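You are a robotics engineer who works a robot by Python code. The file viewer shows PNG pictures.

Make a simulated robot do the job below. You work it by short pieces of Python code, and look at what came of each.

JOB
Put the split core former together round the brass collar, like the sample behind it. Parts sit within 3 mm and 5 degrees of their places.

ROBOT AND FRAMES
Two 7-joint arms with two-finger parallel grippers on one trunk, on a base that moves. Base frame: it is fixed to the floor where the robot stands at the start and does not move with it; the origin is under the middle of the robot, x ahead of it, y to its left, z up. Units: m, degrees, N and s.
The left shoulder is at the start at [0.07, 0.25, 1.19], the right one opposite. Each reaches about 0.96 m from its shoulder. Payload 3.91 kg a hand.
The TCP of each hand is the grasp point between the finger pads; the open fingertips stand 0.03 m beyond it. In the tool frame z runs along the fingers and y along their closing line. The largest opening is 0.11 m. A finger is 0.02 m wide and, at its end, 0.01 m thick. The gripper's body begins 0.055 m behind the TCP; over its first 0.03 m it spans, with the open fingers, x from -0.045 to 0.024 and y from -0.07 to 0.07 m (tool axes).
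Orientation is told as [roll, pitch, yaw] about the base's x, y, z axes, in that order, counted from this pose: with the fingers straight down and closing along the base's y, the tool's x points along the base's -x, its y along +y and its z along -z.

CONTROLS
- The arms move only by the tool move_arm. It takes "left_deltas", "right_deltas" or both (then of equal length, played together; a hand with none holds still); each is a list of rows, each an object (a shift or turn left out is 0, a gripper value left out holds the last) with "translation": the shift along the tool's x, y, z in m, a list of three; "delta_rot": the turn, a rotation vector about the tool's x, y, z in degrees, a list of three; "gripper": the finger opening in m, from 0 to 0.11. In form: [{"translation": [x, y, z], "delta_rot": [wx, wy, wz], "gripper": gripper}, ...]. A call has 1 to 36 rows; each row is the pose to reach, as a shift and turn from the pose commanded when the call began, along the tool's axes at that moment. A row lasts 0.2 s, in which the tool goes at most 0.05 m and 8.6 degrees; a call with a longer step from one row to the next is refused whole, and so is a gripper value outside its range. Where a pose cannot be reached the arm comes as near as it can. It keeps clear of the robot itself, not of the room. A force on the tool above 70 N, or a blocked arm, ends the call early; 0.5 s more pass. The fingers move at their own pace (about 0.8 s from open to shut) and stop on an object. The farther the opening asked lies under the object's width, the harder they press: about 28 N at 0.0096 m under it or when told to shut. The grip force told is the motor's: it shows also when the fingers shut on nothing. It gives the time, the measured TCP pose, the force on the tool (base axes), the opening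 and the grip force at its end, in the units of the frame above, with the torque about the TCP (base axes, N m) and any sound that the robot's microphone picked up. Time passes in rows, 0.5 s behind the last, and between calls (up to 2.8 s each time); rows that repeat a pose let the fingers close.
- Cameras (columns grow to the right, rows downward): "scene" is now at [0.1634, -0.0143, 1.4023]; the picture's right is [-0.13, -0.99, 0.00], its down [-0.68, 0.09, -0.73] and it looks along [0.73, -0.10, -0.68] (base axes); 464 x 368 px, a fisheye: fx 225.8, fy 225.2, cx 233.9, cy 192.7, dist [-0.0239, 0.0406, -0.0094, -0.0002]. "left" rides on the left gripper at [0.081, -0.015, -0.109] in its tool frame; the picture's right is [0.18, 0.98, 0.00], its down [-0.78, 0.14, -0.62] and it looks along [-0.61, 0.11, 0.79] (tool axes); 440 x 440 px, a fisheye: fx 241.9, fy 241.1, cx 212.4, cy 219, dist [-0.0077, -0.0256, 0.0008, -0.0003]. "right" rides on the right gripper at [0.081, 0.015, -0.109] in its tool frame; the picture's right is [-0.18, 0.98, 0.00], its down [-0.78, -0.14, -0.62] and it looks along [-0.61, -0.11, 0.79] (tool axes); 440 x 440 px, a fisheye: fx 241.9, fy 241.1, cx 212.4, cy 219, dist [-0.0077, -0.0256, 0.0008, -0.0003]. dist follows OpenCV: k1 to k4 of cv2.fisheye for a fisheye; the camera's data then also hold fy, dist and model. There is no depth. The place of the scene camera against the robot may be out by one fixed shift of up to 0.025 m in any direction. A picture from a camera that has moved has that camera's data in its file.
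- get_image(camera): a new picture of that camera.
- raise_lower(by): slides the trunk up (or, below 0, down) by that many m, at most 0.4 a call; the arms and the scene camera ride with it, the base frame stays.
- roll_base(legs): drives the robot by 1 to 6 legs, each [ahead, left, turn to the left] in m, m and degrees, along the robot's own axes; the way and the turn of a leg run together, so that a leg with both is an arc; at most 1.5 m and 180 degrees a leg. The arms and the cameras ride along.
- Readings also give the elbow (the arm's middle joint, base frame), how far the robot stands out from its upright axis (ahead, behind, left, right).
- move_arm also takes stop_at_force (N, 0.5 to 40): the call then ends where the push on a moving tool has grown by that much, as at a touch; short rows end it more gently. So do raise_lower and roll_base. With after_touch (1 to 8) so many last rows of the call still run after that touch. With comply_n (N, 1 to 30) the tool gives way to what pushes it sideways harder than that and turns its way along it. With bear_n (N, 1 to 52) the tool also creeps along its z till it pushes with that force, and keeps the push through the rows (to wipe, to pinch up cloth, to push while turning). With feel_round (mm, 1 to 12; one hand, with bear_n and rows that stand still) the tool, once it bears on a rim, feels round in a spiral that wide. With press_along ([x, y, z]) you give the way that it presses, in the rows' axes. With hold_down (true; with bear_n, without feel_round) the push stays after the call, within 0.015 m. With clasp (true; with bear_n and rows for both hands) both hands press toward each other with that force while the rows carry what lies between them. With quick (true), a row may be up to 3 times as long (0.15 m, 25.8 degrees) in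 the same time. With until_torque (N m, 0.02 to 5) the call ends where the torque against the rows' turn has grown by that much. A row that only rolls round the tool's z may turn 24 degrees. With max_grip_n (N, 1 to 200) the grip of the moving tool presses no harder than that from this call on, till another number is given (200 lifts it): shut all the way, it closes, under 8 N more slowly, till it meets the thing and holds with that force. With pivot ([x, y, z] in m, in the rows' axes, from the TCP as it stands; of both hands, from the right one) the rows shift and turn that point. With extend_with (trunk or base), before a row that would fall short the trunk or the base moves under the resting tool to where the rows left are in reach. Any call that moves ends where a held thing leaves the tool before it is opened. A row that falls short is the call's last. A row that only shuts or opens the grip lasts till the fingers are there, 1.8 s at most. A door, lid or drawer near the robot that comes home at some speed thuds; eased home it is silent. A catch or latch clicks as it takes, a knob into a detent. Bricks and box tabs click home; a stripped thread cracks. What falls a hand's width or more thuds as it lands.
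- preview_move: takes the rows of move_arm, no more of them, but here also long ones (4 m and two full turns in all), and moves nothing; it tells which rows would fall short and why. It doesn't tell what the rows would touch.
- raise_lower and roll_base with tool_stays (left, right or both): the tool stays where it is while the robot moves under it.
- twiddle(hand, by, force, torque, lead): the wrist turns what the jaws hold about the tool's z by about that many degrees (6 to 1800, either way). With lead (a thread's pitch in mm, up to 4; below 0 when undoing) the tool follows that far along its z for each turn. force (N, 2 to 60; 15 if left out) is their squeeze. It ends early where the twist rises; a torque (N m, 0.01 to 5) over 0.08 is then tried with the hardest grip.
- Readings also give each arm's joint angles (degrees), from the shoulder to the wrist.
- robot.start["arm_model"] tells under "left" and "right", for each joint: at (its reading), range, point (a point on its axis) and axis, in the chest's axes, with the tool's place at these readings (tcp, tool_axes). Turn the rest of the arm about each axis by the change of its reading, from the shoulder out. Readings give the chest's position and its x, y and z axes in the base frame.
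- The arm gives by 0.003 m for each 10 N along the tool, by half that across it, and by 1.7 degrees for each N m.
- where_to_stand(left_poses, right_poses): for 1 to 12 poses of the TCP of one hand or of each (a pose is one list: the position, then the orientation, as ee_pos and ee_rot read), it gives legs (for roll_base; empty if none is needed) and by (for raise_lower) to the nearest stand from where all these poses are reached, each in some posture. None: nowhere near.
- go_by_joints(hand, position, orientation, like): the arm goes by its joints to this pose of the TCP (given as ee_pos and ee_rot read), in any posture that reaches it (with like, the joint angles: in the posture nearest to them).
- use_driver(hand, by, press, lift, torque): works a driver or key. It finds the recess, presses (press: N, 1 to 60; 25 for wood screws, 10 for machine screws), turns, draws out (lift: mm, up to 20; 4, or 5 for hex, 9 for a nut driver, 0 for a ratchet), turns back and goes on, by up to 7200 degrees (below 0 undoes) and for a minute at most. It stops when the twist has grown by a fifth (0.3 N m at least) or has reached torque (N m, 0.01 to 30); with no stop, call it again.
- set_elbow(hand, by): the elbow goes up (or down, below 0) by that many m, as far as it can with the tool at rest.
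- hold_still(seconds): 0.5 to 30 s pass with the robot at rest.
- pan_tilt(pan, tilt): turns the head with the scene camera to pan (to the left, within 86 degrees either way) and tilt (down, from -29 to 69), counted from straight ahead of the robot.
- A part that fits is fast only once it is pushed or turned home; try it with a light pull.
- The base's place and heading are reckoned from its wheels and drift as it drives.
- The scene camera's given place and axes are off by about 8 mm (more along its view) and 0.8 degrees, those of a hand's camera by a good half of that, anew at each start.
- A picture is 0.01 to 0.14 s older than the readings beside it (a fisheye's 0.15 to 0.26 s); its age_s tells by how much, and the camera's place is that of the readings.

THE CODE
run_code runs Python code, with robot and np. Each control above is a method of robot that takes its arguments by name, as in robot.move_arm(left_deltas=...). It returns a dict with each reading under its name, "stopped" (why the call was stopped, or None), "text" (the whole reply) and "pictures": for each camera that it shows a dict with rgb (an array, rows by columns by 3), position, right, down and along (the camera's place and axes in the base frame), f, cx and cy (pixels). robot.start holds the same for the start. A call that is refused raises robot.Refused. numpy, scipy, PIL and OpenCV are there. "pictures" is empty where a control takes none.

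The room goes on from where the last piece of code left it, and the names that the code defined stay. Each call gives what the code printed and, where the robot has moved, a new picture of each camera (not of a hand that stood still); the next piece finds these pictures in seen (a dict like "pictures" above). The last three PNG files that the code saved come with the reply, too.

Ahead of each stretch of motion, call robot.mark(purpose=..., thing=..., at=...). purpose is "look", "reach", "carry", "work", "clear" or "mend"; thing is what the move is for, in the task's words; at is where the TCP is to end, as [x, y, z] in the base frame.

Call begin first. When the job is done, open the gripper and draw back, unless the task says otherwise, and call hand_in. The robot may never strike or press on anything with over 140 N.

Request:
begin()

```text
The code runs in /workdir/runs/start0.
t: 0.0
left_ee_pos: [0.4867, 0.2148, 1.1068]
left_ee_rot: [-0.1, 0.1, -0.1]
left_ft_force: [0.7, 1.3, 0.2]
left_wrist_torque: [0.0, -0.02, -0.01]
left_gripper_width: 0.1103
left_grasp_force: 0.0
left_joint angles: [77.8, 45.8, -56.8, 118.9, 94.2, -115.2, 71.4]
left_elbow: [0.3565, 0.5271, 1.1385]
right_ee_pos: [0.463, -0.1939, 1.1943]
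right_ee_rot: [0.1, 0.1, 0.0]
right_ft_force: [-0.1, -0.6, -0.8]
right_wrist_torque: [0.0, -0.02, 0.03]
right_gripper_width: 0.11
right_grasp_force: 0.1
right_joint angles: [94.5, 43.9, -62.6, 117.0, -72.2, 115.2, -102.1]
right_elbow: [0.3679, -0.5146, 1.2234]
trunk travel left (down, up): [-0.625, 0.315]
robot x, y, heading: [0.0021, -0.0005, 0.2]
stands out: [0.536, 0.29, 0.607, 0.595]
chest position: [0.0043, -0.0001, 1.1889]
chest axes: [[1.0, 0.0, -0.0037], [0.0, 1.0, -0.0001], [0.0037, 0.0001, 1.0]]
head pan, tilt: [-7.6, 42.7]
at 0 s; pictures: scene, right, left
```

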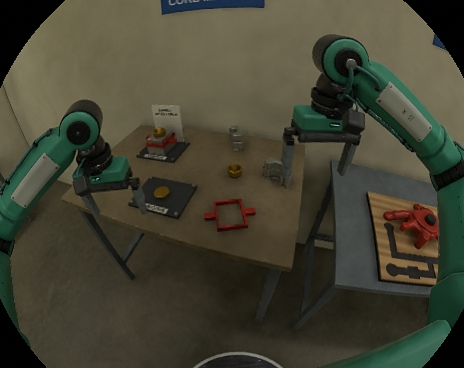

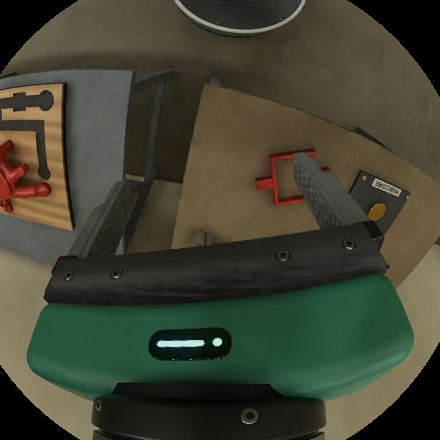

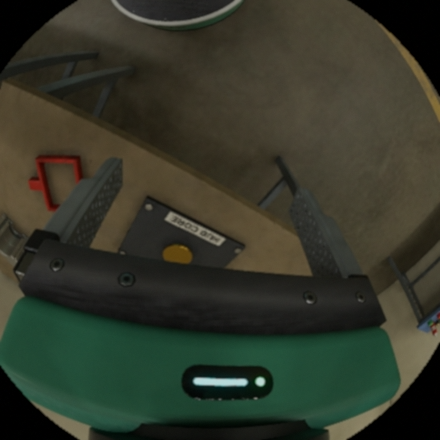

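```python
from PIL import Image
import cv2, json
print(robot.start.keys())
P=robot.start['pictures']
for k,v in P.items():
    print(k,{a:b for a,b in v.items() if a!='rgb'})
def crop(p,box,s,name):
    im=Image.fromarray(np.asarray(p['rgb'] if isinstance(p,dict) else p).astype(np.uint8)).crop(box)
    im=im.resize((int(im.width*s),int(im.height*s)),Image.BICUBIC)
    im.save(name); return im
crop(P['scene'],(110,90,310,260),6,'a.png')
crop(P['scene'],(130,95,200,175),12,'b.png')
crop(P['scene'],(215,115,300,195),12,'c.png')
print(robot.start['arm_model'])
```

```text
dict_keys(['stopped', 'text', 't', 'left_ee_pos', 'left_ee_rot', 'left_ft_force', 'left_wrist_torque', 'left_gripper_width', 'left_grasp_force', 'left_joint angles', 'left_elbow', 'right_ee_pos', 'right_ee_rot', 'right_ft_force', 'right_wrist_torque', 'right_gripper_width', 'right_grasp_force', 'right_joint angles', 'right_elbow', 'trunk travel left (down, up)', 'robot x, y, heading', 'stands out', 'chest position', 'chest axes', 'head pan, tilt', 'pictures', 'arm_model'])
scene {'position': array([ 0.1634, -0.0143,  1.4023]), 'right': array([-1.325e-01, -9.912e-01,  6.000e-04]), 'down': array([-0.6753,  0.0899, -0.7321]), 'along': array([ 0.7256, -0.0974, -0.6812]), 'f': 225.8, 'cx': 233.9, 'cy': 192.7, 'fy': 225.2, 'dist': array([-0.0239,  0.0406, -0.0094, -0.0002]), 'model': 'fisheye', 'age_s': 0.198}
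right {'position': array([ 0.382, -0.179,  1.303]), 'right': array([1.792e-01, 9.838e-01, 1.000e-04]), 'down': array([ 0.7764, -0.1415,  0.6142]), 'along': array([ 0.6043, -0.11  , -0.7892]), 'f': 241.9, 'cx': 212.4, 'cy': 219.0, 'fy': 241.1, 'dist': array([-0.0077, -0.0256,  0.0008, -0.0003]), 'model': 'fisheye', 'age_s': 0.232}
left {'position': array([0.407 , 0.2   , 1.2157]), 'right': array([-0.1756,  0.9845, -0.0023]), 'down': array([0.7771, 0.14  , 0.6137]), 'along': array([ 0.6044,  0.106 , -0.7896]), 'f': 241.9, 'cx': 212.4, 'cy': 219.0, 'fy': 241.1, 'dist': array([-0.0077, -0.0256,  0.0008, -0.0003]), 'model': 'fisheye', 'age_s': 0.211}
{'left': {'at': [77.8, 45.81, -56.82, 118.88, 94.21, -115.21, 71.45], 'range': [[-66.0, 170.0], [-23.0, 147.0], [-147.0, 147.0], [2.0, 144.0], [-164.0, 164.0], [-115.0, 115.0], [-172.0, 172.0]], 'point': [[0.0655, 0.1743, 0.0006], [0.0655, 0.2499, 0.0006], [0.1474, 0.336, -0.0168], [0.3523, 0.5251, -0.0491], [0.4047, 0.4305, 0.0032], [0.4762, 0.2148, 0.1113], [0.4765, 0.2147, 0.0563]], 'axis': [[0.0, -1.0, -0.0001], [0.2076, -0.0001, 0.9782], [-0.6819, -0.717, 0.1447], [0.2101, -0.3814, -0.9002], [-0.2842, 0.8572, -0.4295], [-0.9484, -0.3171, -0.0053], [-0.0063, 0.002, 1.0]], 'slides': [False, False, False, False, False, False, False], 'tcp': [0.4774, 0.2144, -0.0787], 'tool_axes': [[-1.0, 0.0012, -0.0063], [0.0012, 1.0, -0.002], [0.0063, -0.002, -1.0]]}, 'right': {'at': [94.5, 43.87, -62.65, 116.96, -72.15, 115.16, -102.13], 'range': [[-66.0, 170.0], [-23.0, 147.0], [-147.0, 147.0], [2.0, 144.0], [-164.0, 164.0], [-115.0, 115.0], [-172.0, 172.0]], 'point': [[0.0655, -0.1745, 0.0006], [0.0655, -0.2501, 0.0006], [0.1518, -0.3332, 0.0077], [0.3645, -0.5145, 0.0344], [0.4047, -0.4162, 0.0906], [0.4518, -0.1936, 0.1978], [0.4522, -0.1936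, 0.1429]], 'axis': [[0.0, -1.0, -0.0001], [0.0822, 0.0001, -0.9966], [0.7185, -0.693, 0.0592], [-0.3903, -0.3313, 0.859], [0.1874, 0.8849, 0.4264], [-0.9777, 0.2101, -0.0064], [0.0065, 0.0, -1.0]], 'slides': [False, False, False, False, False, False, False], 'tcp': [0.4531, -0.1936, 0.0079], 'tool_axes': [[-1.0, 0.0, -0.0065], [0.0, 1.0, 0.0], [0.0065, 0.0, -1.0]]}}
at 0 s; pictures: a.png, b.png, c.png
```

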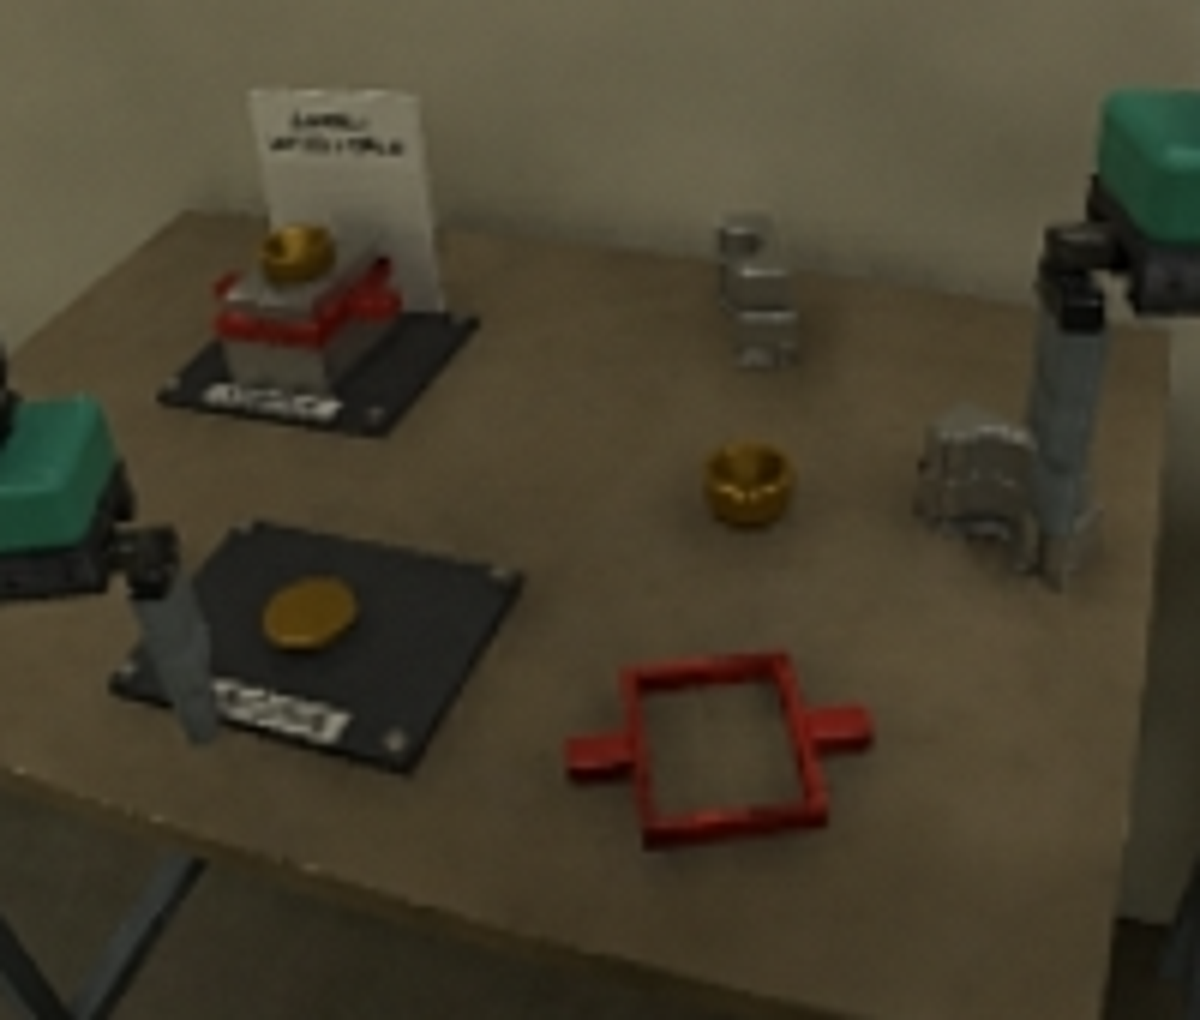

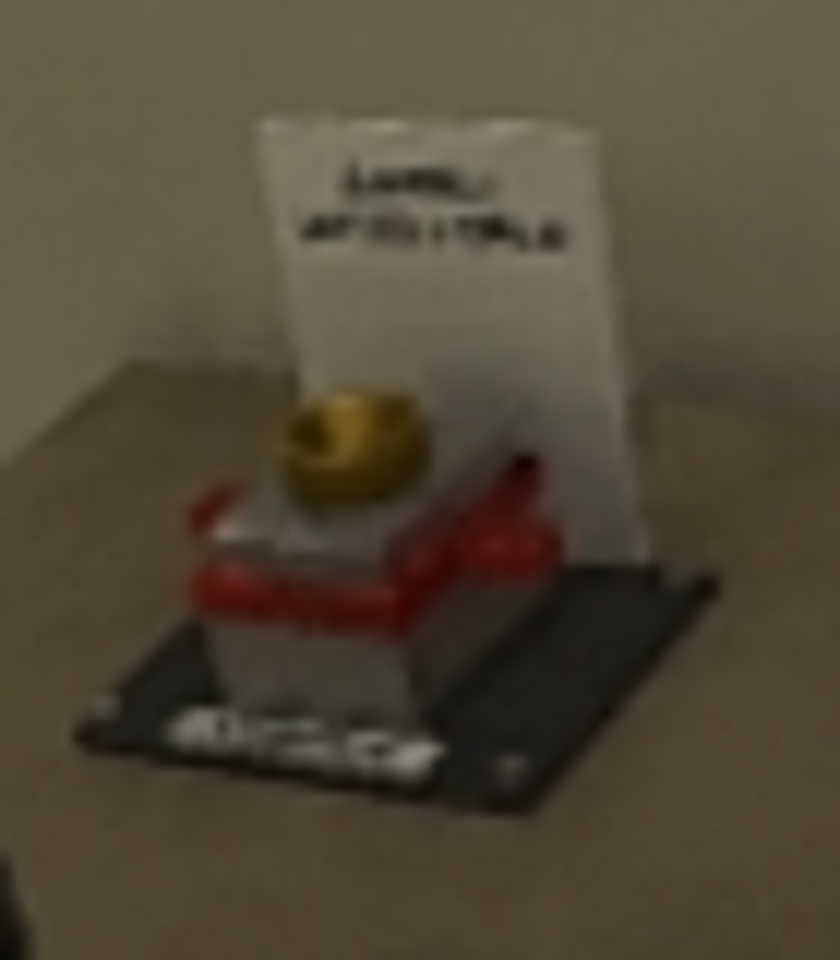

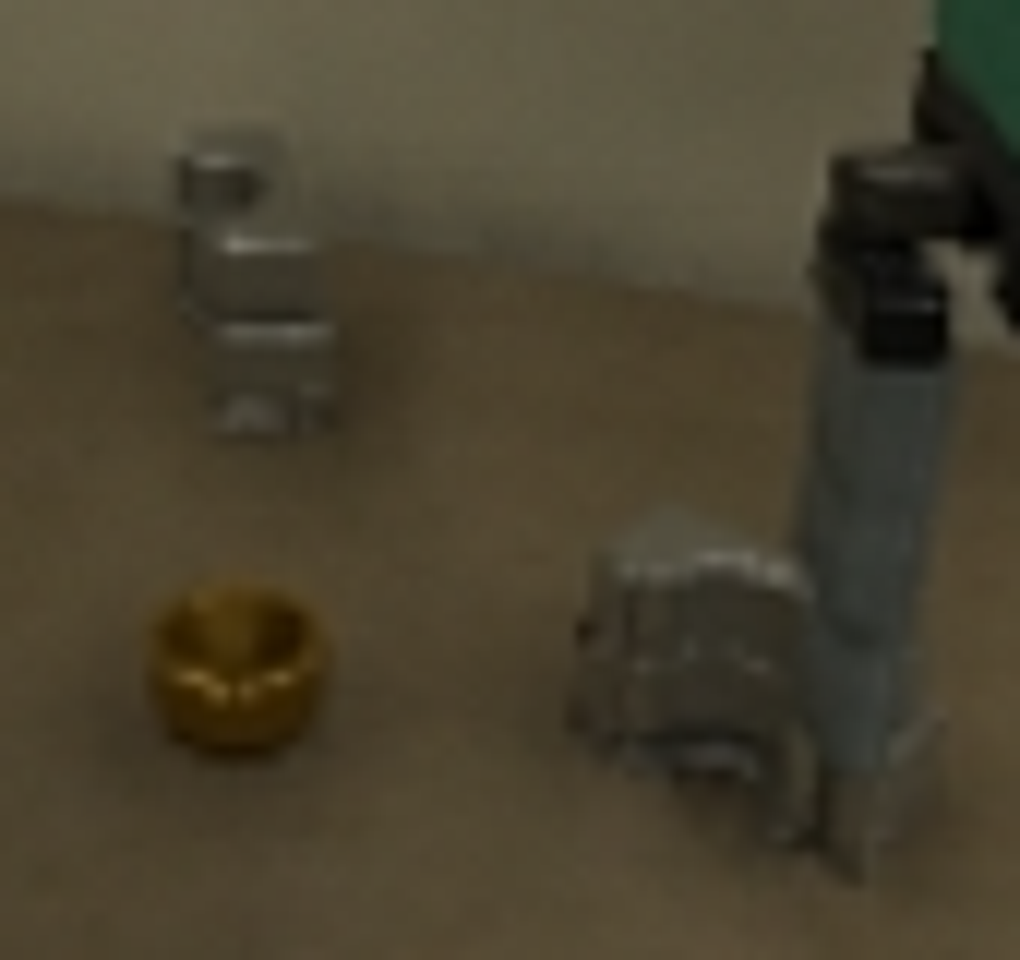

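```python
def ray(p,u,v):
    K=np.array([[p['f'],0,p['cx']],[0,p['fy'],p['cy']],[0,0,1.]])
    xd=(u-p['cx'])/p['f']; yd=(v-p['cy'])/p['fy']
    td=np.hypot(xd,yd); k=p['dist']; t=td
    for i in range(20):
        f=t*(1+k[0]*t**2+k[1]*t**4+k[2]*t**6+k[3]*t**8)-td
        df=1+3*k[0]*t**2+5*k[1]*t**4+7*k[2]*t**6+9*k[3]*t**8
        t-=f/df
    s=np.sin(t)/max(td,1e-9)
    d=xd*s*np.array(p['right'])+yd*s*np.array(p['down'])+np.cos(t)*np.array(p['along'])
    return np.array(p['position']),d/np.linalg.norm(d)
def proj(p,X):
    X=np.asarray(X,float); D=X-np.array(p['position'])
    x=D@np.array(p['right']); y=D@np.array(p['down']); z=D@np.array(p['along'])
    r=np.hypot(x,y); t=np.arctan2(r,z); k=p['dist']
    td=t*(1+k[0]*t**2+k[1]*t**4+k[2]*t**6+k[3]*t**8)
    s=td/np.maximum(r,1e-12)
    return np.stack([p['cx']+p['f']*x*s,p['cy']+p['fy']*y*s],-1)
def onz(p,u,v,z):
    o,d=ray(p,u,v); return o+d*(z-o[2])/d[2]
def tri(obs):
    A=np.zeros((3,3)); b=np.zeros(3); R=[]
    for p,u,v in obs:
        o,d=ray(p,u,v); M=np.eye(3)-np.outer(d,d); A+=M; b+=M@o; R.append((o,M))
    X=np.linalg.solve(A,b)
    return X,[round(float(np.linalg.norm(M@(X-o))),4) for o,M in R]
np.set_printoptions(precision=4,suppress=True,linewidth=150)
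g=robot.get_image(camera='scene')
print(g.keys())
im2=g['pictures']['scene']['rgb']
print(np.abs(im2.astype(int)-P['scene']['rgb']).mean())
crop(P['right'],(170,120,440,280),4.5,'a.png')
crop(P['left'],(0,130,270,290),4.5,'b.png')
```

```text
dict_keys(['stopped', 'text', 'taken', 'pictures'])
0.7839693434532734
at 0 s; pictures: a.png, b.png
```

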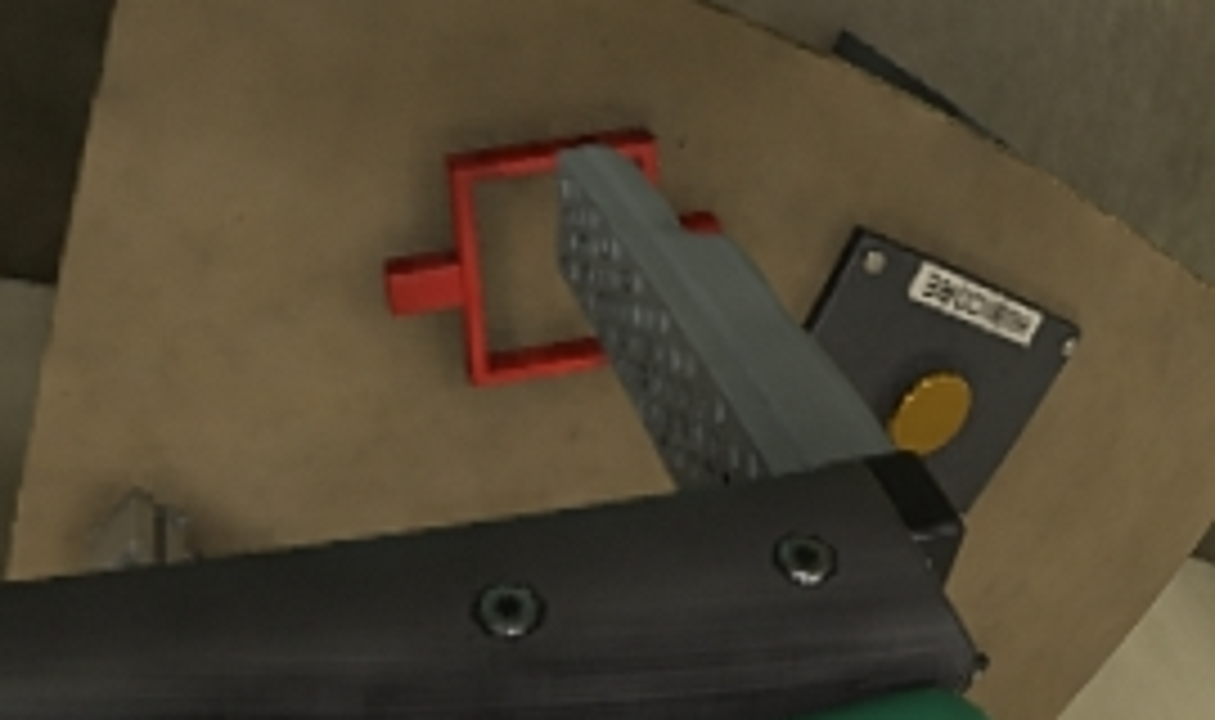

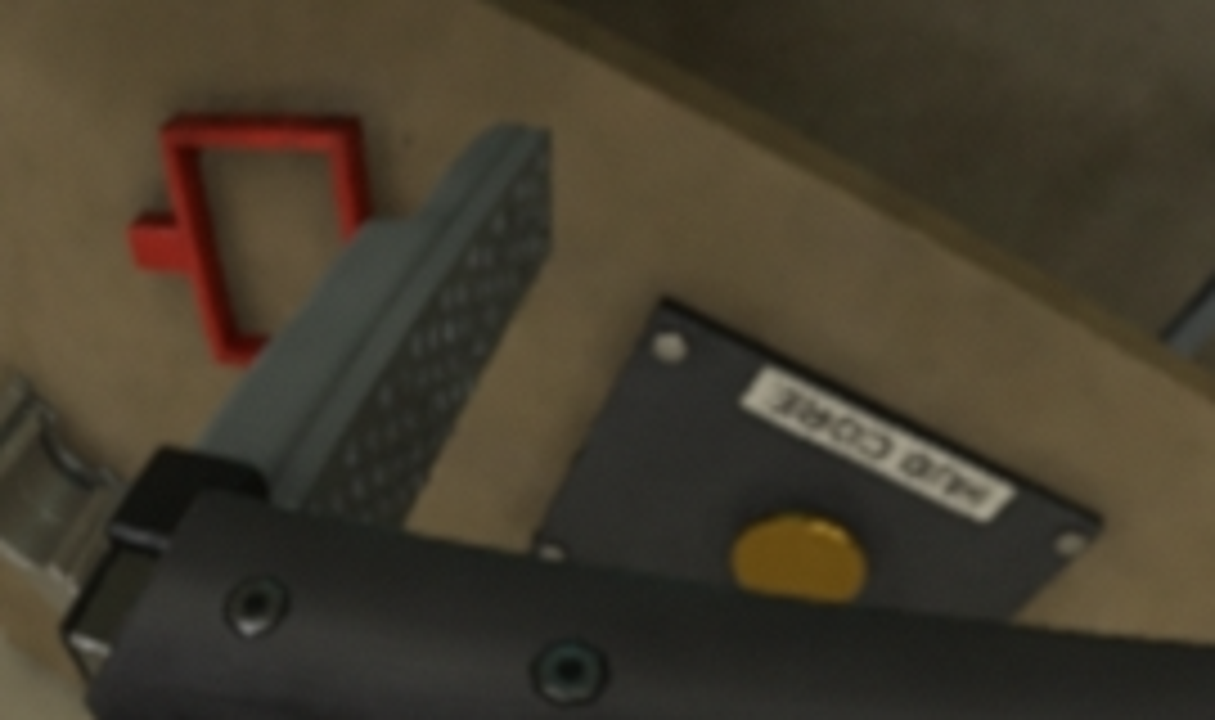

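```python
def cp(box,s): return lambda x,y:(box[0]+x/s-.5,box[1]+y/s-.5)
S=cp((110,90),6); R_=cp((170,120),4.5); L_=cp((0,130),4.5)
sc,rc,lc=P['scene'],P['right'],P['left']
def T(**kw):
    obs=[]
    if 's' in kw: obs.append((sc,*S(*kw['s'])))
    if 'r' in kw: obs.append((rc,*R_(*kw['r'])))
    if 'l' in kw: obs.append((lc,*L_(*kw['l'])))
    return tri(obs)
print('screw NR',T(s=(395,740),r=(874,262),l=(668,346)),T(r=(874,262),l=(668,346)))
print('screw NL',T(s=(127,673),r=(1069,346),l=(1069,544)),T(r=(1069,346),l=(1069,544)))
print('disc',T(s=(310,612),r=(931,412),l=(799,562)),T(r=(931,412),l=(799,562)))
print('frame NR',T(s=(828,808),r=(447,163),l=(163,128)),T(r=(447,163),l=(163,128)))
print('frame FR',T(s=(788,655),r=(474,385),l=(220,365)),T(r=(474,385),l=(220,365)))
print('frame NL',T(s=(643,828),r=(657,140),l=(358,128)),T(r=(657,140),l=(358,128)))
```

```text
screw NR (array([0.6604, 0.1218, 0.8701]), [0.0115, 0.0063, 0.0072]) (array([0.6601, 0.1283, 0.8703]), [0.0029, 0.0029])
screw NL (array([0.7337, 0.297 , 0.8721]), [0.0149, 0.0049, 0.012]) (array([0.7389, 0.3092, 0.8678]), [0.0042, 0.0042])
disc (array([0.7631, 0.1815, 0.8777]), [0.0144, 0.0067, 0.01]) (array([0.7645, 0.1902, 0.8763]), [0.0038, 0.0038])
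frame NR (array([ 0.5837, -0.1062,  0.8703]), [0.0064, 0.0059, 0.0046]) (array([ 0.583 , -0.1023,  0.8701]), [0.004, 0.004])
frame FR (array([ 0.7041, -0.1012,  0.8686]), [0.0096, 0.0065, 0.0071]) (array([ 0.7033, -0.0953,  0.8722]), [0.0043, 0.0043])
frame NL (array([ 0.583 , -0.0085,  0.8677]), [0.0109, 0.0063, 0.0059]) (array([ 0.5819, -0.0022,  0.8664]), [0.0015, 0.0015])
at 0 s; pictures: none, as the robot has not moved
```

```python
def avg(cam,n=12):
    acc=None
    for i in range(n):
        p=robot.get_image(camera=cam)['pictures'][cam]
        a=p['rgb'].astype(float); acc=a if acc is None else acc+a
    q=dict(p); q['rgb']=acc/n; return q
def topview(p,z,x0,x1,y0,y1,res=0.0008,name=None,gain=1.6,grid=0.05):
    xs=np.arange(x1,x0,-res); ys=np.arange(y1,y0,-res)
    X,Y=np.meshgrid(xs,ys,indexing='ij')
    uv=proj(p,np.stack([X,Y,np.full_like(X,z)],-1)).astype(np.float32)
    im=cv2.remap(np.asarray(p['rgb'],np.float32),uv[...,0],uv[...,1],cv2.INTER_CUBIC)
    im=np.clip(im*gain,0,255).astype(np.uint8).copy()
    if grid:
        for x in np.arange(np.ceil(x0/grid)*grid,x1,grid):
            r=int(round((x1-x)/res)); im[r:r+1,::4]=(0,255,255); cv2.putText(im,'%.2f'%x,(2,r-2),0,0.4,(0,255,255),1)
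        for y in np.arange(np.ceil(y0/grid)*grid,y1,grid):
            c=int(round((y1-y)/res)); im[::4,c:c+1]=(0,255,255); cv2.putText(im,'%.2f'%y,(c+2,12),0,0.4,(0,255,255),1)
    if name: Image.fromarray(im).save(name)
    return im
sA=avg('scene',16)
topview(sA,0.865,0.45,1.3,-0.4,0.6,name='a.png',grid=0.1)
def crop(p,box,s,name,gain=1.0,gamma=1.0):
    a=np.asarray(p['rgb'] if isinstance(p,dict) else p,np.float32)[box[1]:box[3],box[0]:box[2]]
    a=cv2.resize(a,None,fx=s,fy=s,interpolation=cv2.INTER_LANCZOS4)
    a=np.clip(255*(np.clip(a*gain,0,255)/255)**gamma,0,255).astype(np.uint8)
    if name: Image.fromarray(a).save(name)
    return a
crop(sA,(130,95,200,175),12,'b.png',2)
crop(sA,(215,115,300,195),12,'c.png',2)
```

```text
at 0 s; pictures: a.png, b.png, c.png
```

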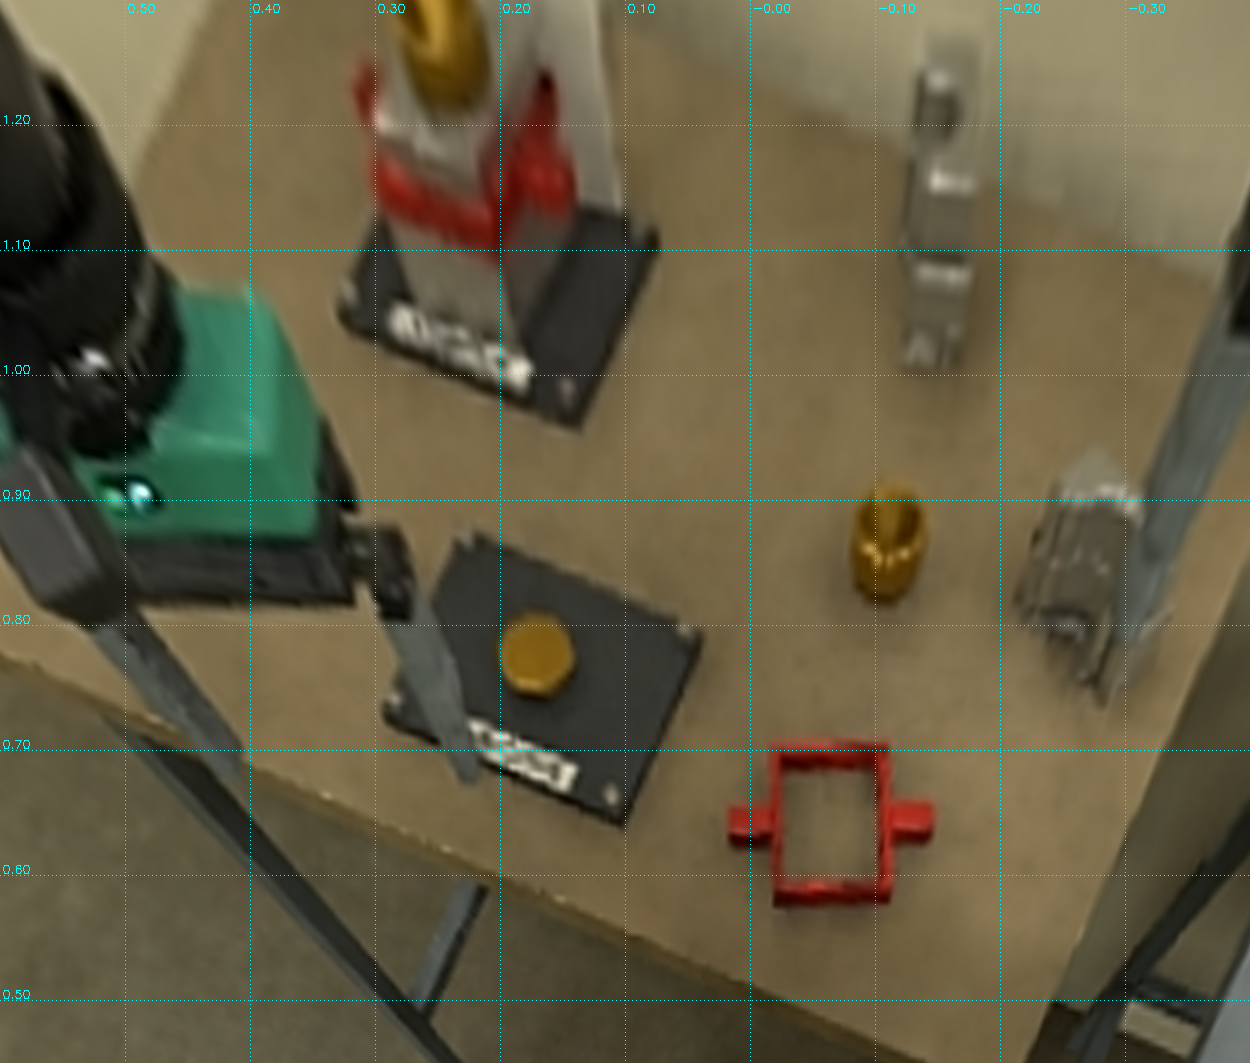

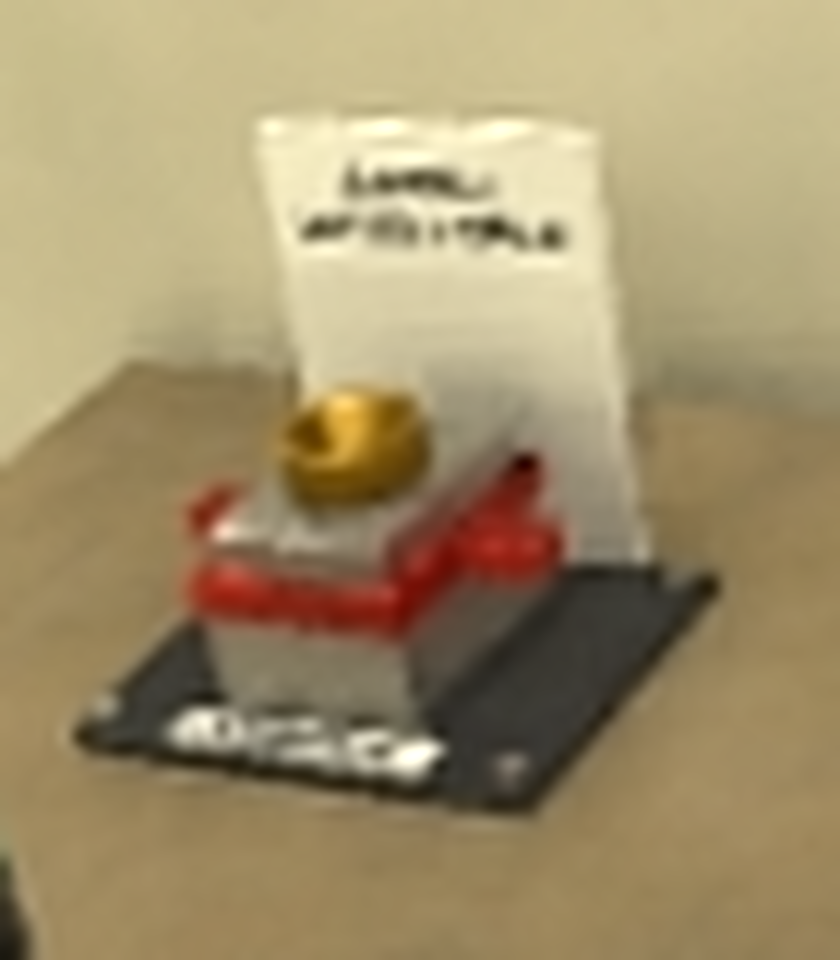

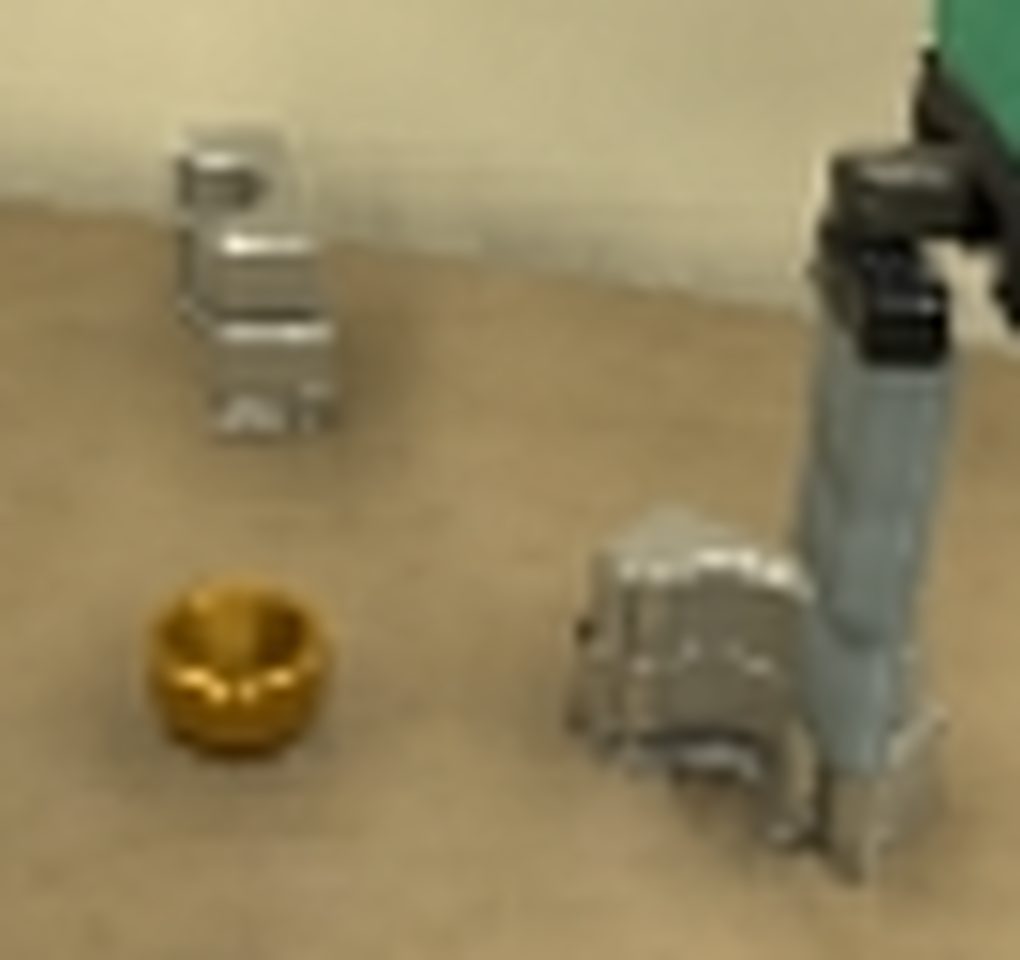

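```python
print('right front leg foot',onz(sc,259,320,0.0),'left front foot',onz(sc,133,279,0),'blue leg',onz(sc,295,328,0))
print('table corner',onz(sc,291,268,0.865),onz(sc,62,197,0.865),onz(sc,305,145,.865),onz(sc,141,125,.865))
for z in (0.2,0.3,0.4):
    print(z,'base rim',onz(rc,240,36,z),onz(lc,180,28,z),onz(sc,238,353,z))
crop(sA,(0,150,464,368),2.6,'a.png',2)
from scipy.spatial.transform import Rotation as Rot
from scipy.optimize import least_squares
AM=robot.start['arm_model']
def fk(hand,q):
    m=AM[hand]; Rm=np.eye(3); t=np.zeros(3); pts=[]
    for i in range(7):
        a=np.array(m['axis'][i]); a=a/np.linalg.norm(a); p=np.array(m['point'][i])
        pts.append(Rm@p+t)
        Ri=Rot.from_rotvec(a*np.radians(q[i]-m['at'][i])).as_matrix()
        t=t+Rm@(p-Ri@p); Rm=Rm@Ri
    return Rm@np.array(m['tcp'])+t, Rm@np.array(m['tool_axes']).T, np.array(pts)
R0=np.diag([-1.,1,-1])
def Rof(rpy): return Rot.from_euler('xyz',rpy,degrees=True).as_matrix()@R0
def rpyof(R): return Rot.from_matrix(R@R0.T).as_euler('xyz',degrees=True)
print(robot.where_to_stand(right_poses=[[1.05,-0.15,0.93,0,0,0],[0.8,-0.27,0.93,0,0,0],[0.64,-0.05,0.89,0,0,0],[0.765,0.185,0.93,0,0,-22]],left_poses=[[0.765,0.185,0.93,0,0,-22]]))
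```

```text
right front leg foot [ 0.5004 -0.2151  0.    ] left front foot [0.8611 0.6113 0.    ] blue leg [ 0.4019 -0.4236  0.    ]
table corner [ 0.4195 -0.204   0.865 ] [0.8058 0.6406 0.865 ] [ 1.0275 -0.4778  0.865 ] [1.3984 0.3797 0.865 ]
0.2 base rim [ 0.2815 -0.0422  0.2   ] [0.2792 0.0471 0.2   ] [ 0.2891 -0.0522  0.2   ]
0.3 base rim [ 0.2906 -0.0546  0.3   ] [0.2918 0.0622 0.3   ] [ 0.2787 -0.049   0.3   ]
0.4 base rim [ 0.2997 -0.067   0.4   ] [0.3044 0.0772 0.4   ] [ 0.2682 -0.0459  0.4   ]
{'stopped': None, 'text': 'legs: [[0.375, 0.15, 0.0]]\nby: 0.1', 'legs': [[0.375, 0.15, 0.0]], 'by': 0.1, 'pictures': {}}
at 0 s; pictures: scene, a.png
```

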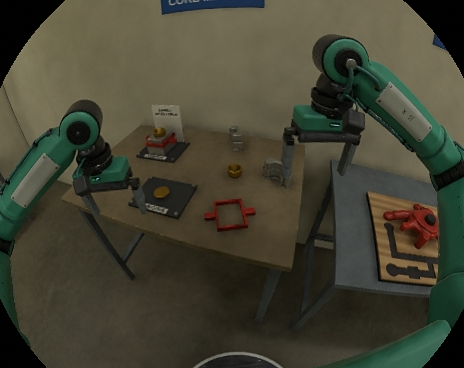

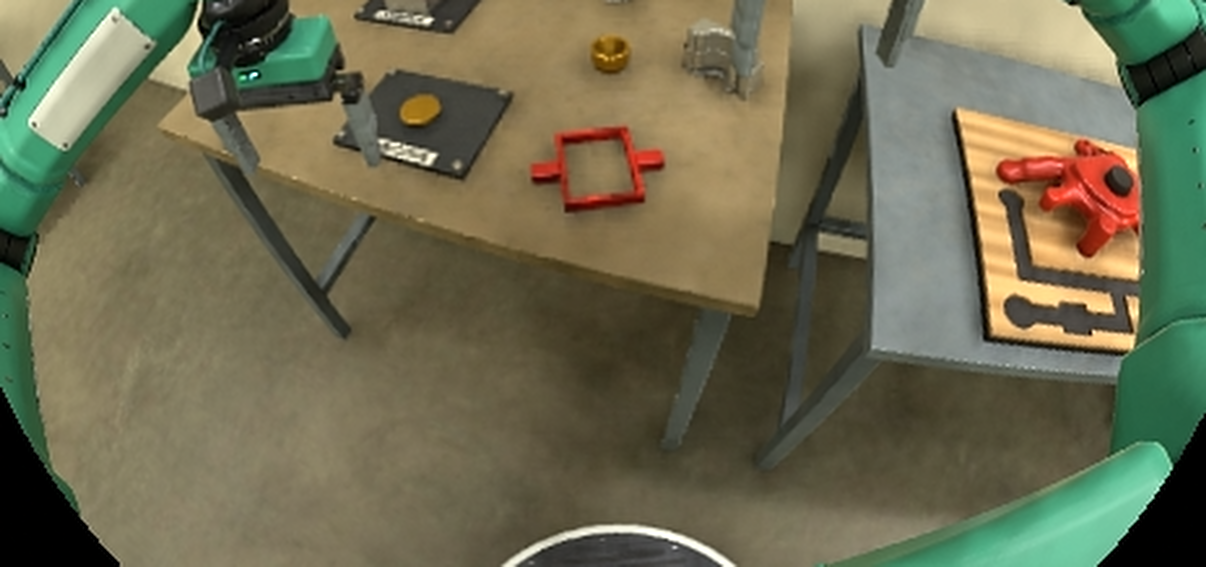

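```python
robot.mark(purpose='reach',thing='the former parts on the table',at=[0.75,-0.09,1.19])
r=robot.roll_base(legs=[[0.32,0.19,-10]])
print(r['text'])
```

```text
t: 2.8
left_ee_pos: [0.8466, 0.2856, 1.1078]
left_ee_rot: [-0.2, 0.2, -10.5]
left_ft_force: [-1.2, -0.2, 0.6]
left_wrist_torque: [-0.04, 0.01, 0.03]
left_gripper_width: 0.1103
left_grasp_force: 0.1
left_joint angles: [77.8, 45.8, -56.8, 118.8, 94.2, -115.2, 71.4]
left_elbow: [0.7739, 0.6106, 1.1368]
right_ee_pos: [0.7503, -0.1131, 1.1932]
right_ee_rot: [0.1, 0.2, -10.3]
right_ft_force: [0.0, 0.5, 0.0]
right_wrist_torque: [0.01, -0.01, 0.02]
right_gripper_width: 0.11
right_grasp_force: 0.1
right_joint angles: [94.5, 43.8, -62.7, 116.9, -72.1, 115.2, -102.1]
right_elbow: [0.5999, -0.4121, 1.2226]
trunk travel left (down, up): [-0.625, 0.315]
robot x, y, heading: [0.3306, 0.1606, -10.3]
stands out: [0.538, 0.29, 0.607, 0.595]
chest position: [0.3341, 0.1589, 1.1896]
chest axes: [[0.9839, -0.1789, -0.0042], [0.1789, 0.9839, -0.0003], [0.0042, -0.0005, 1.0]]
head pan, tilt: [-7.6, 42.7]
at 3 s; pictures: scene, right, left
```

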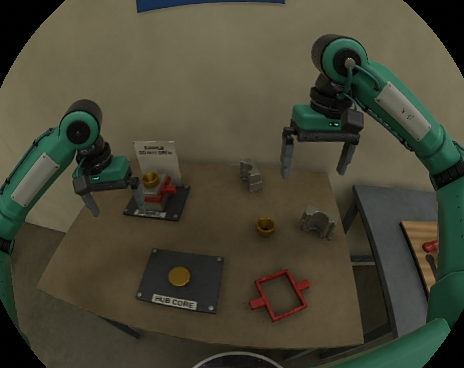

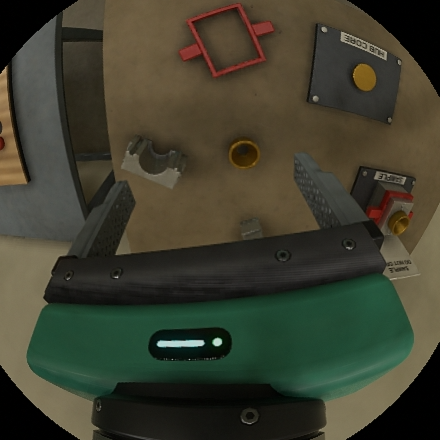

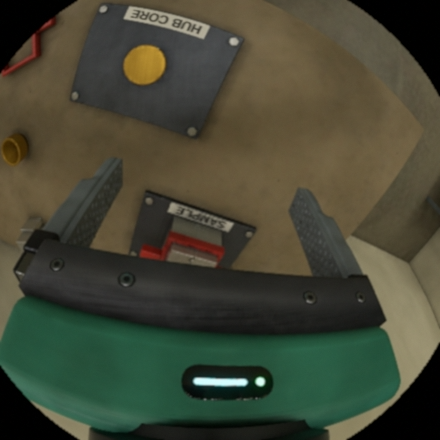

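```python
s1=avg('scene',10); r1=avg('right',10); l1=avg('left',10)
crop(s1,(115,135,200,225),12,'a.png',2)
crop(r1,(110,125,200,200),13,'b.png',1.6)
crop(r1,(345,160,430,285),9,'c.png',1.6)
```

```text
at 3 s; pictures: a.png, b.png, c.png
```

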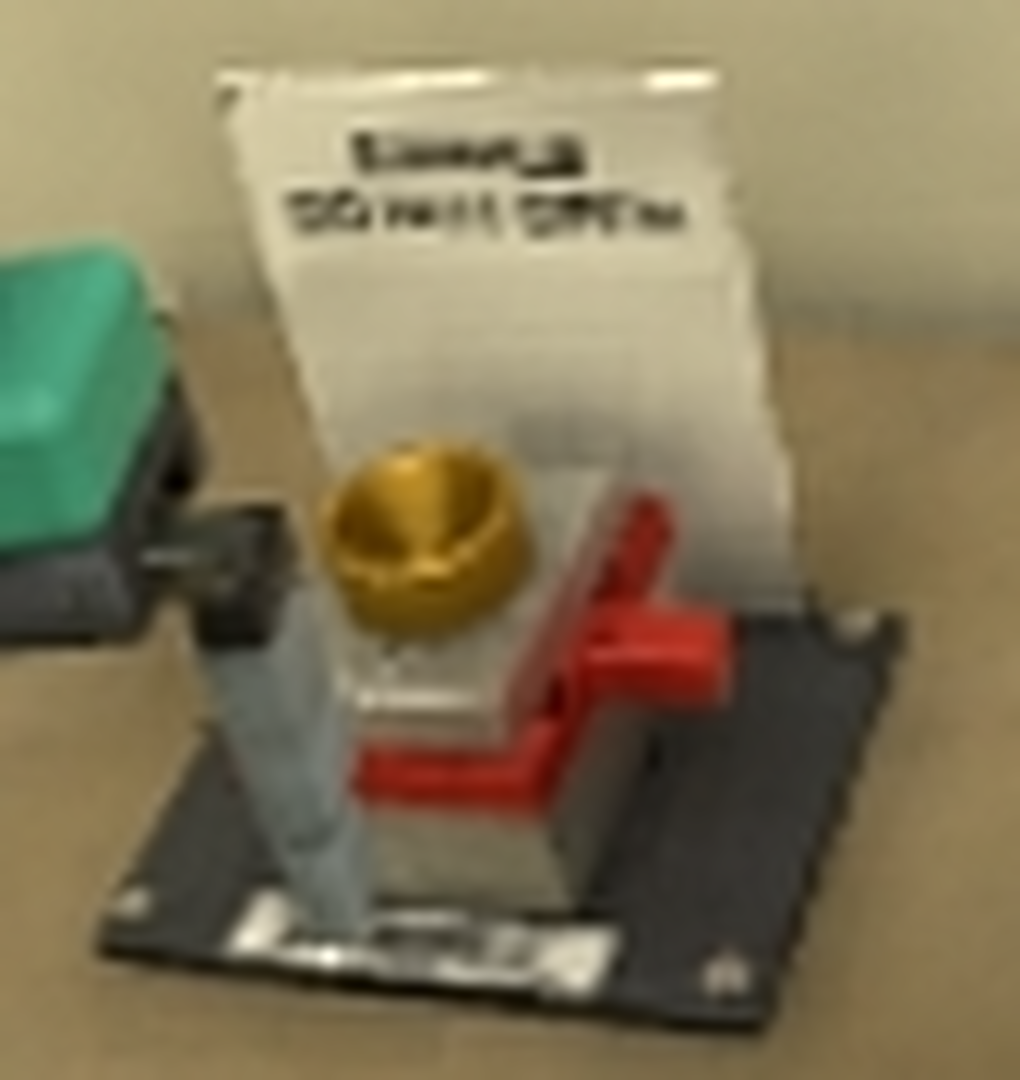

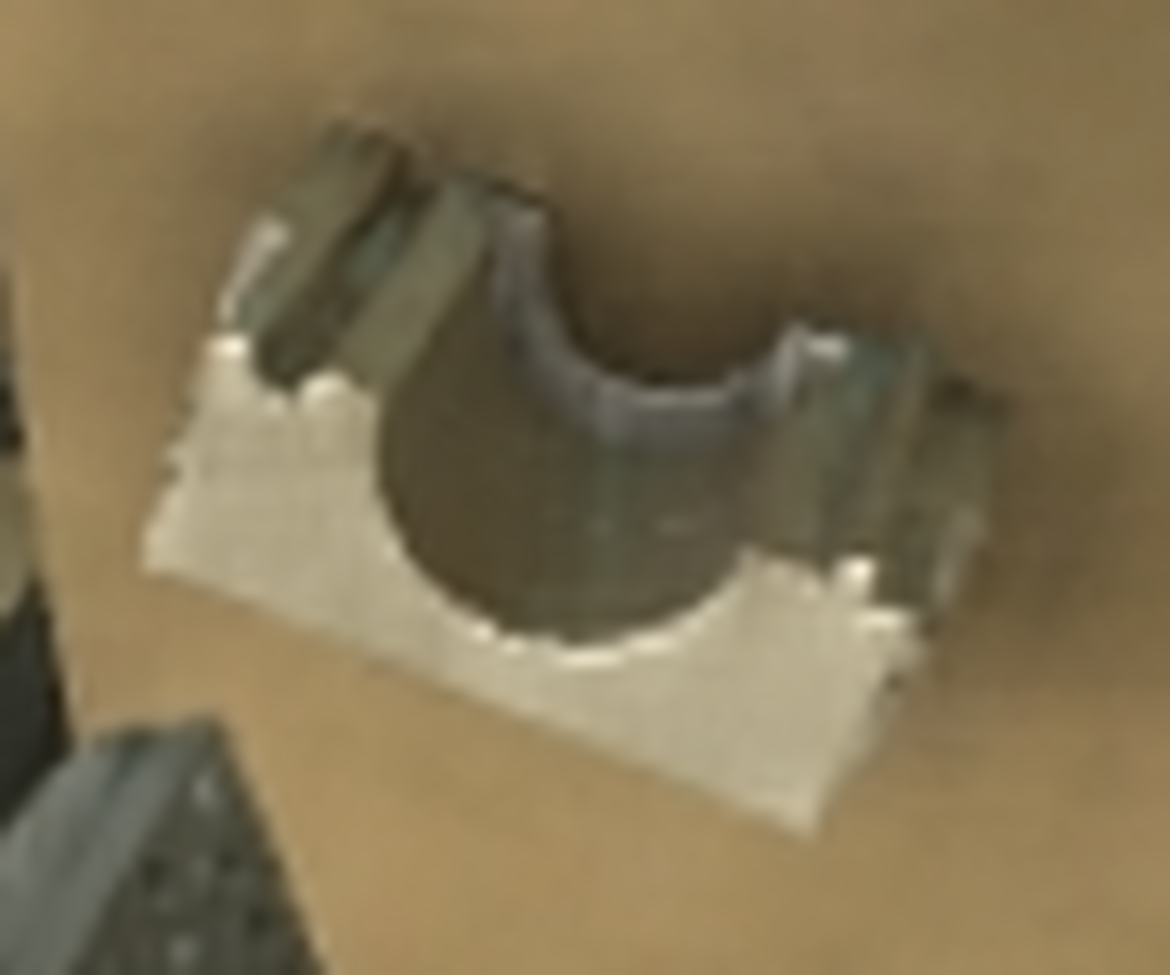

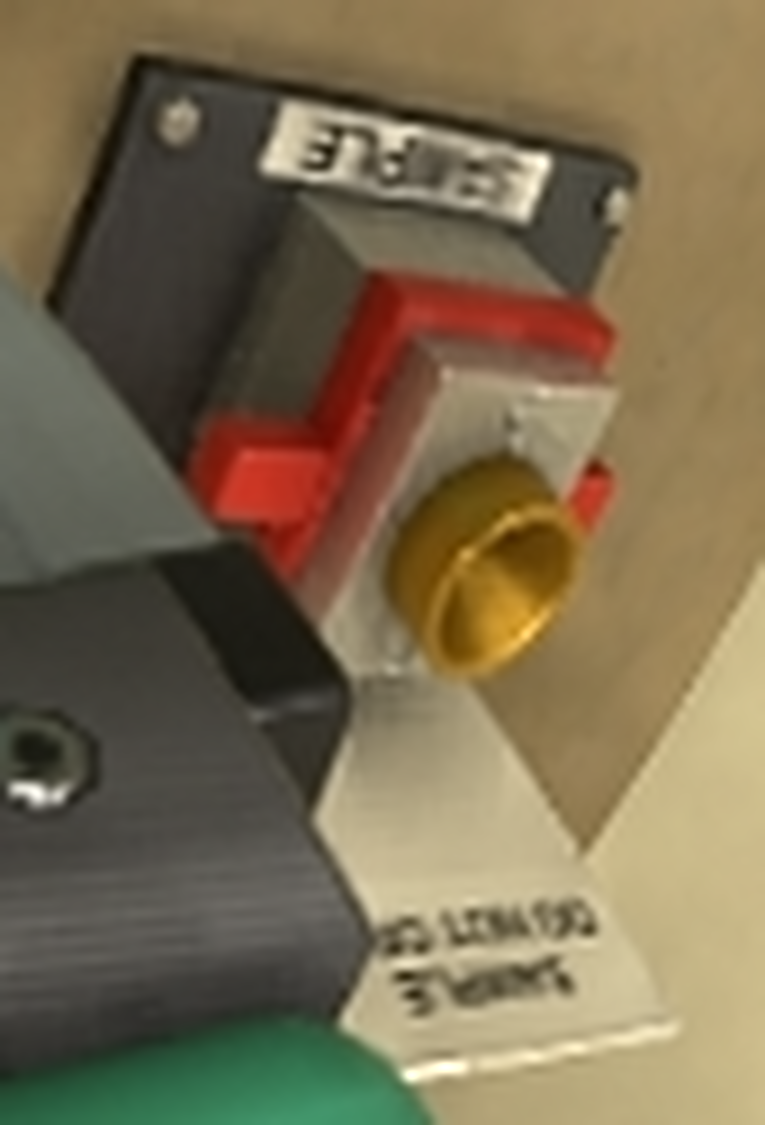

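```python
crop(s1,(230,150,345,250),10,'a.png',2)
crop(l1,(125,180,265,280),8,'b.png',1.6)
crop(r1,(170,0,290,250),4.5,'c.png',1.6)
```

```text
at 3 s; pictures: a.png, b.png, c.png
```

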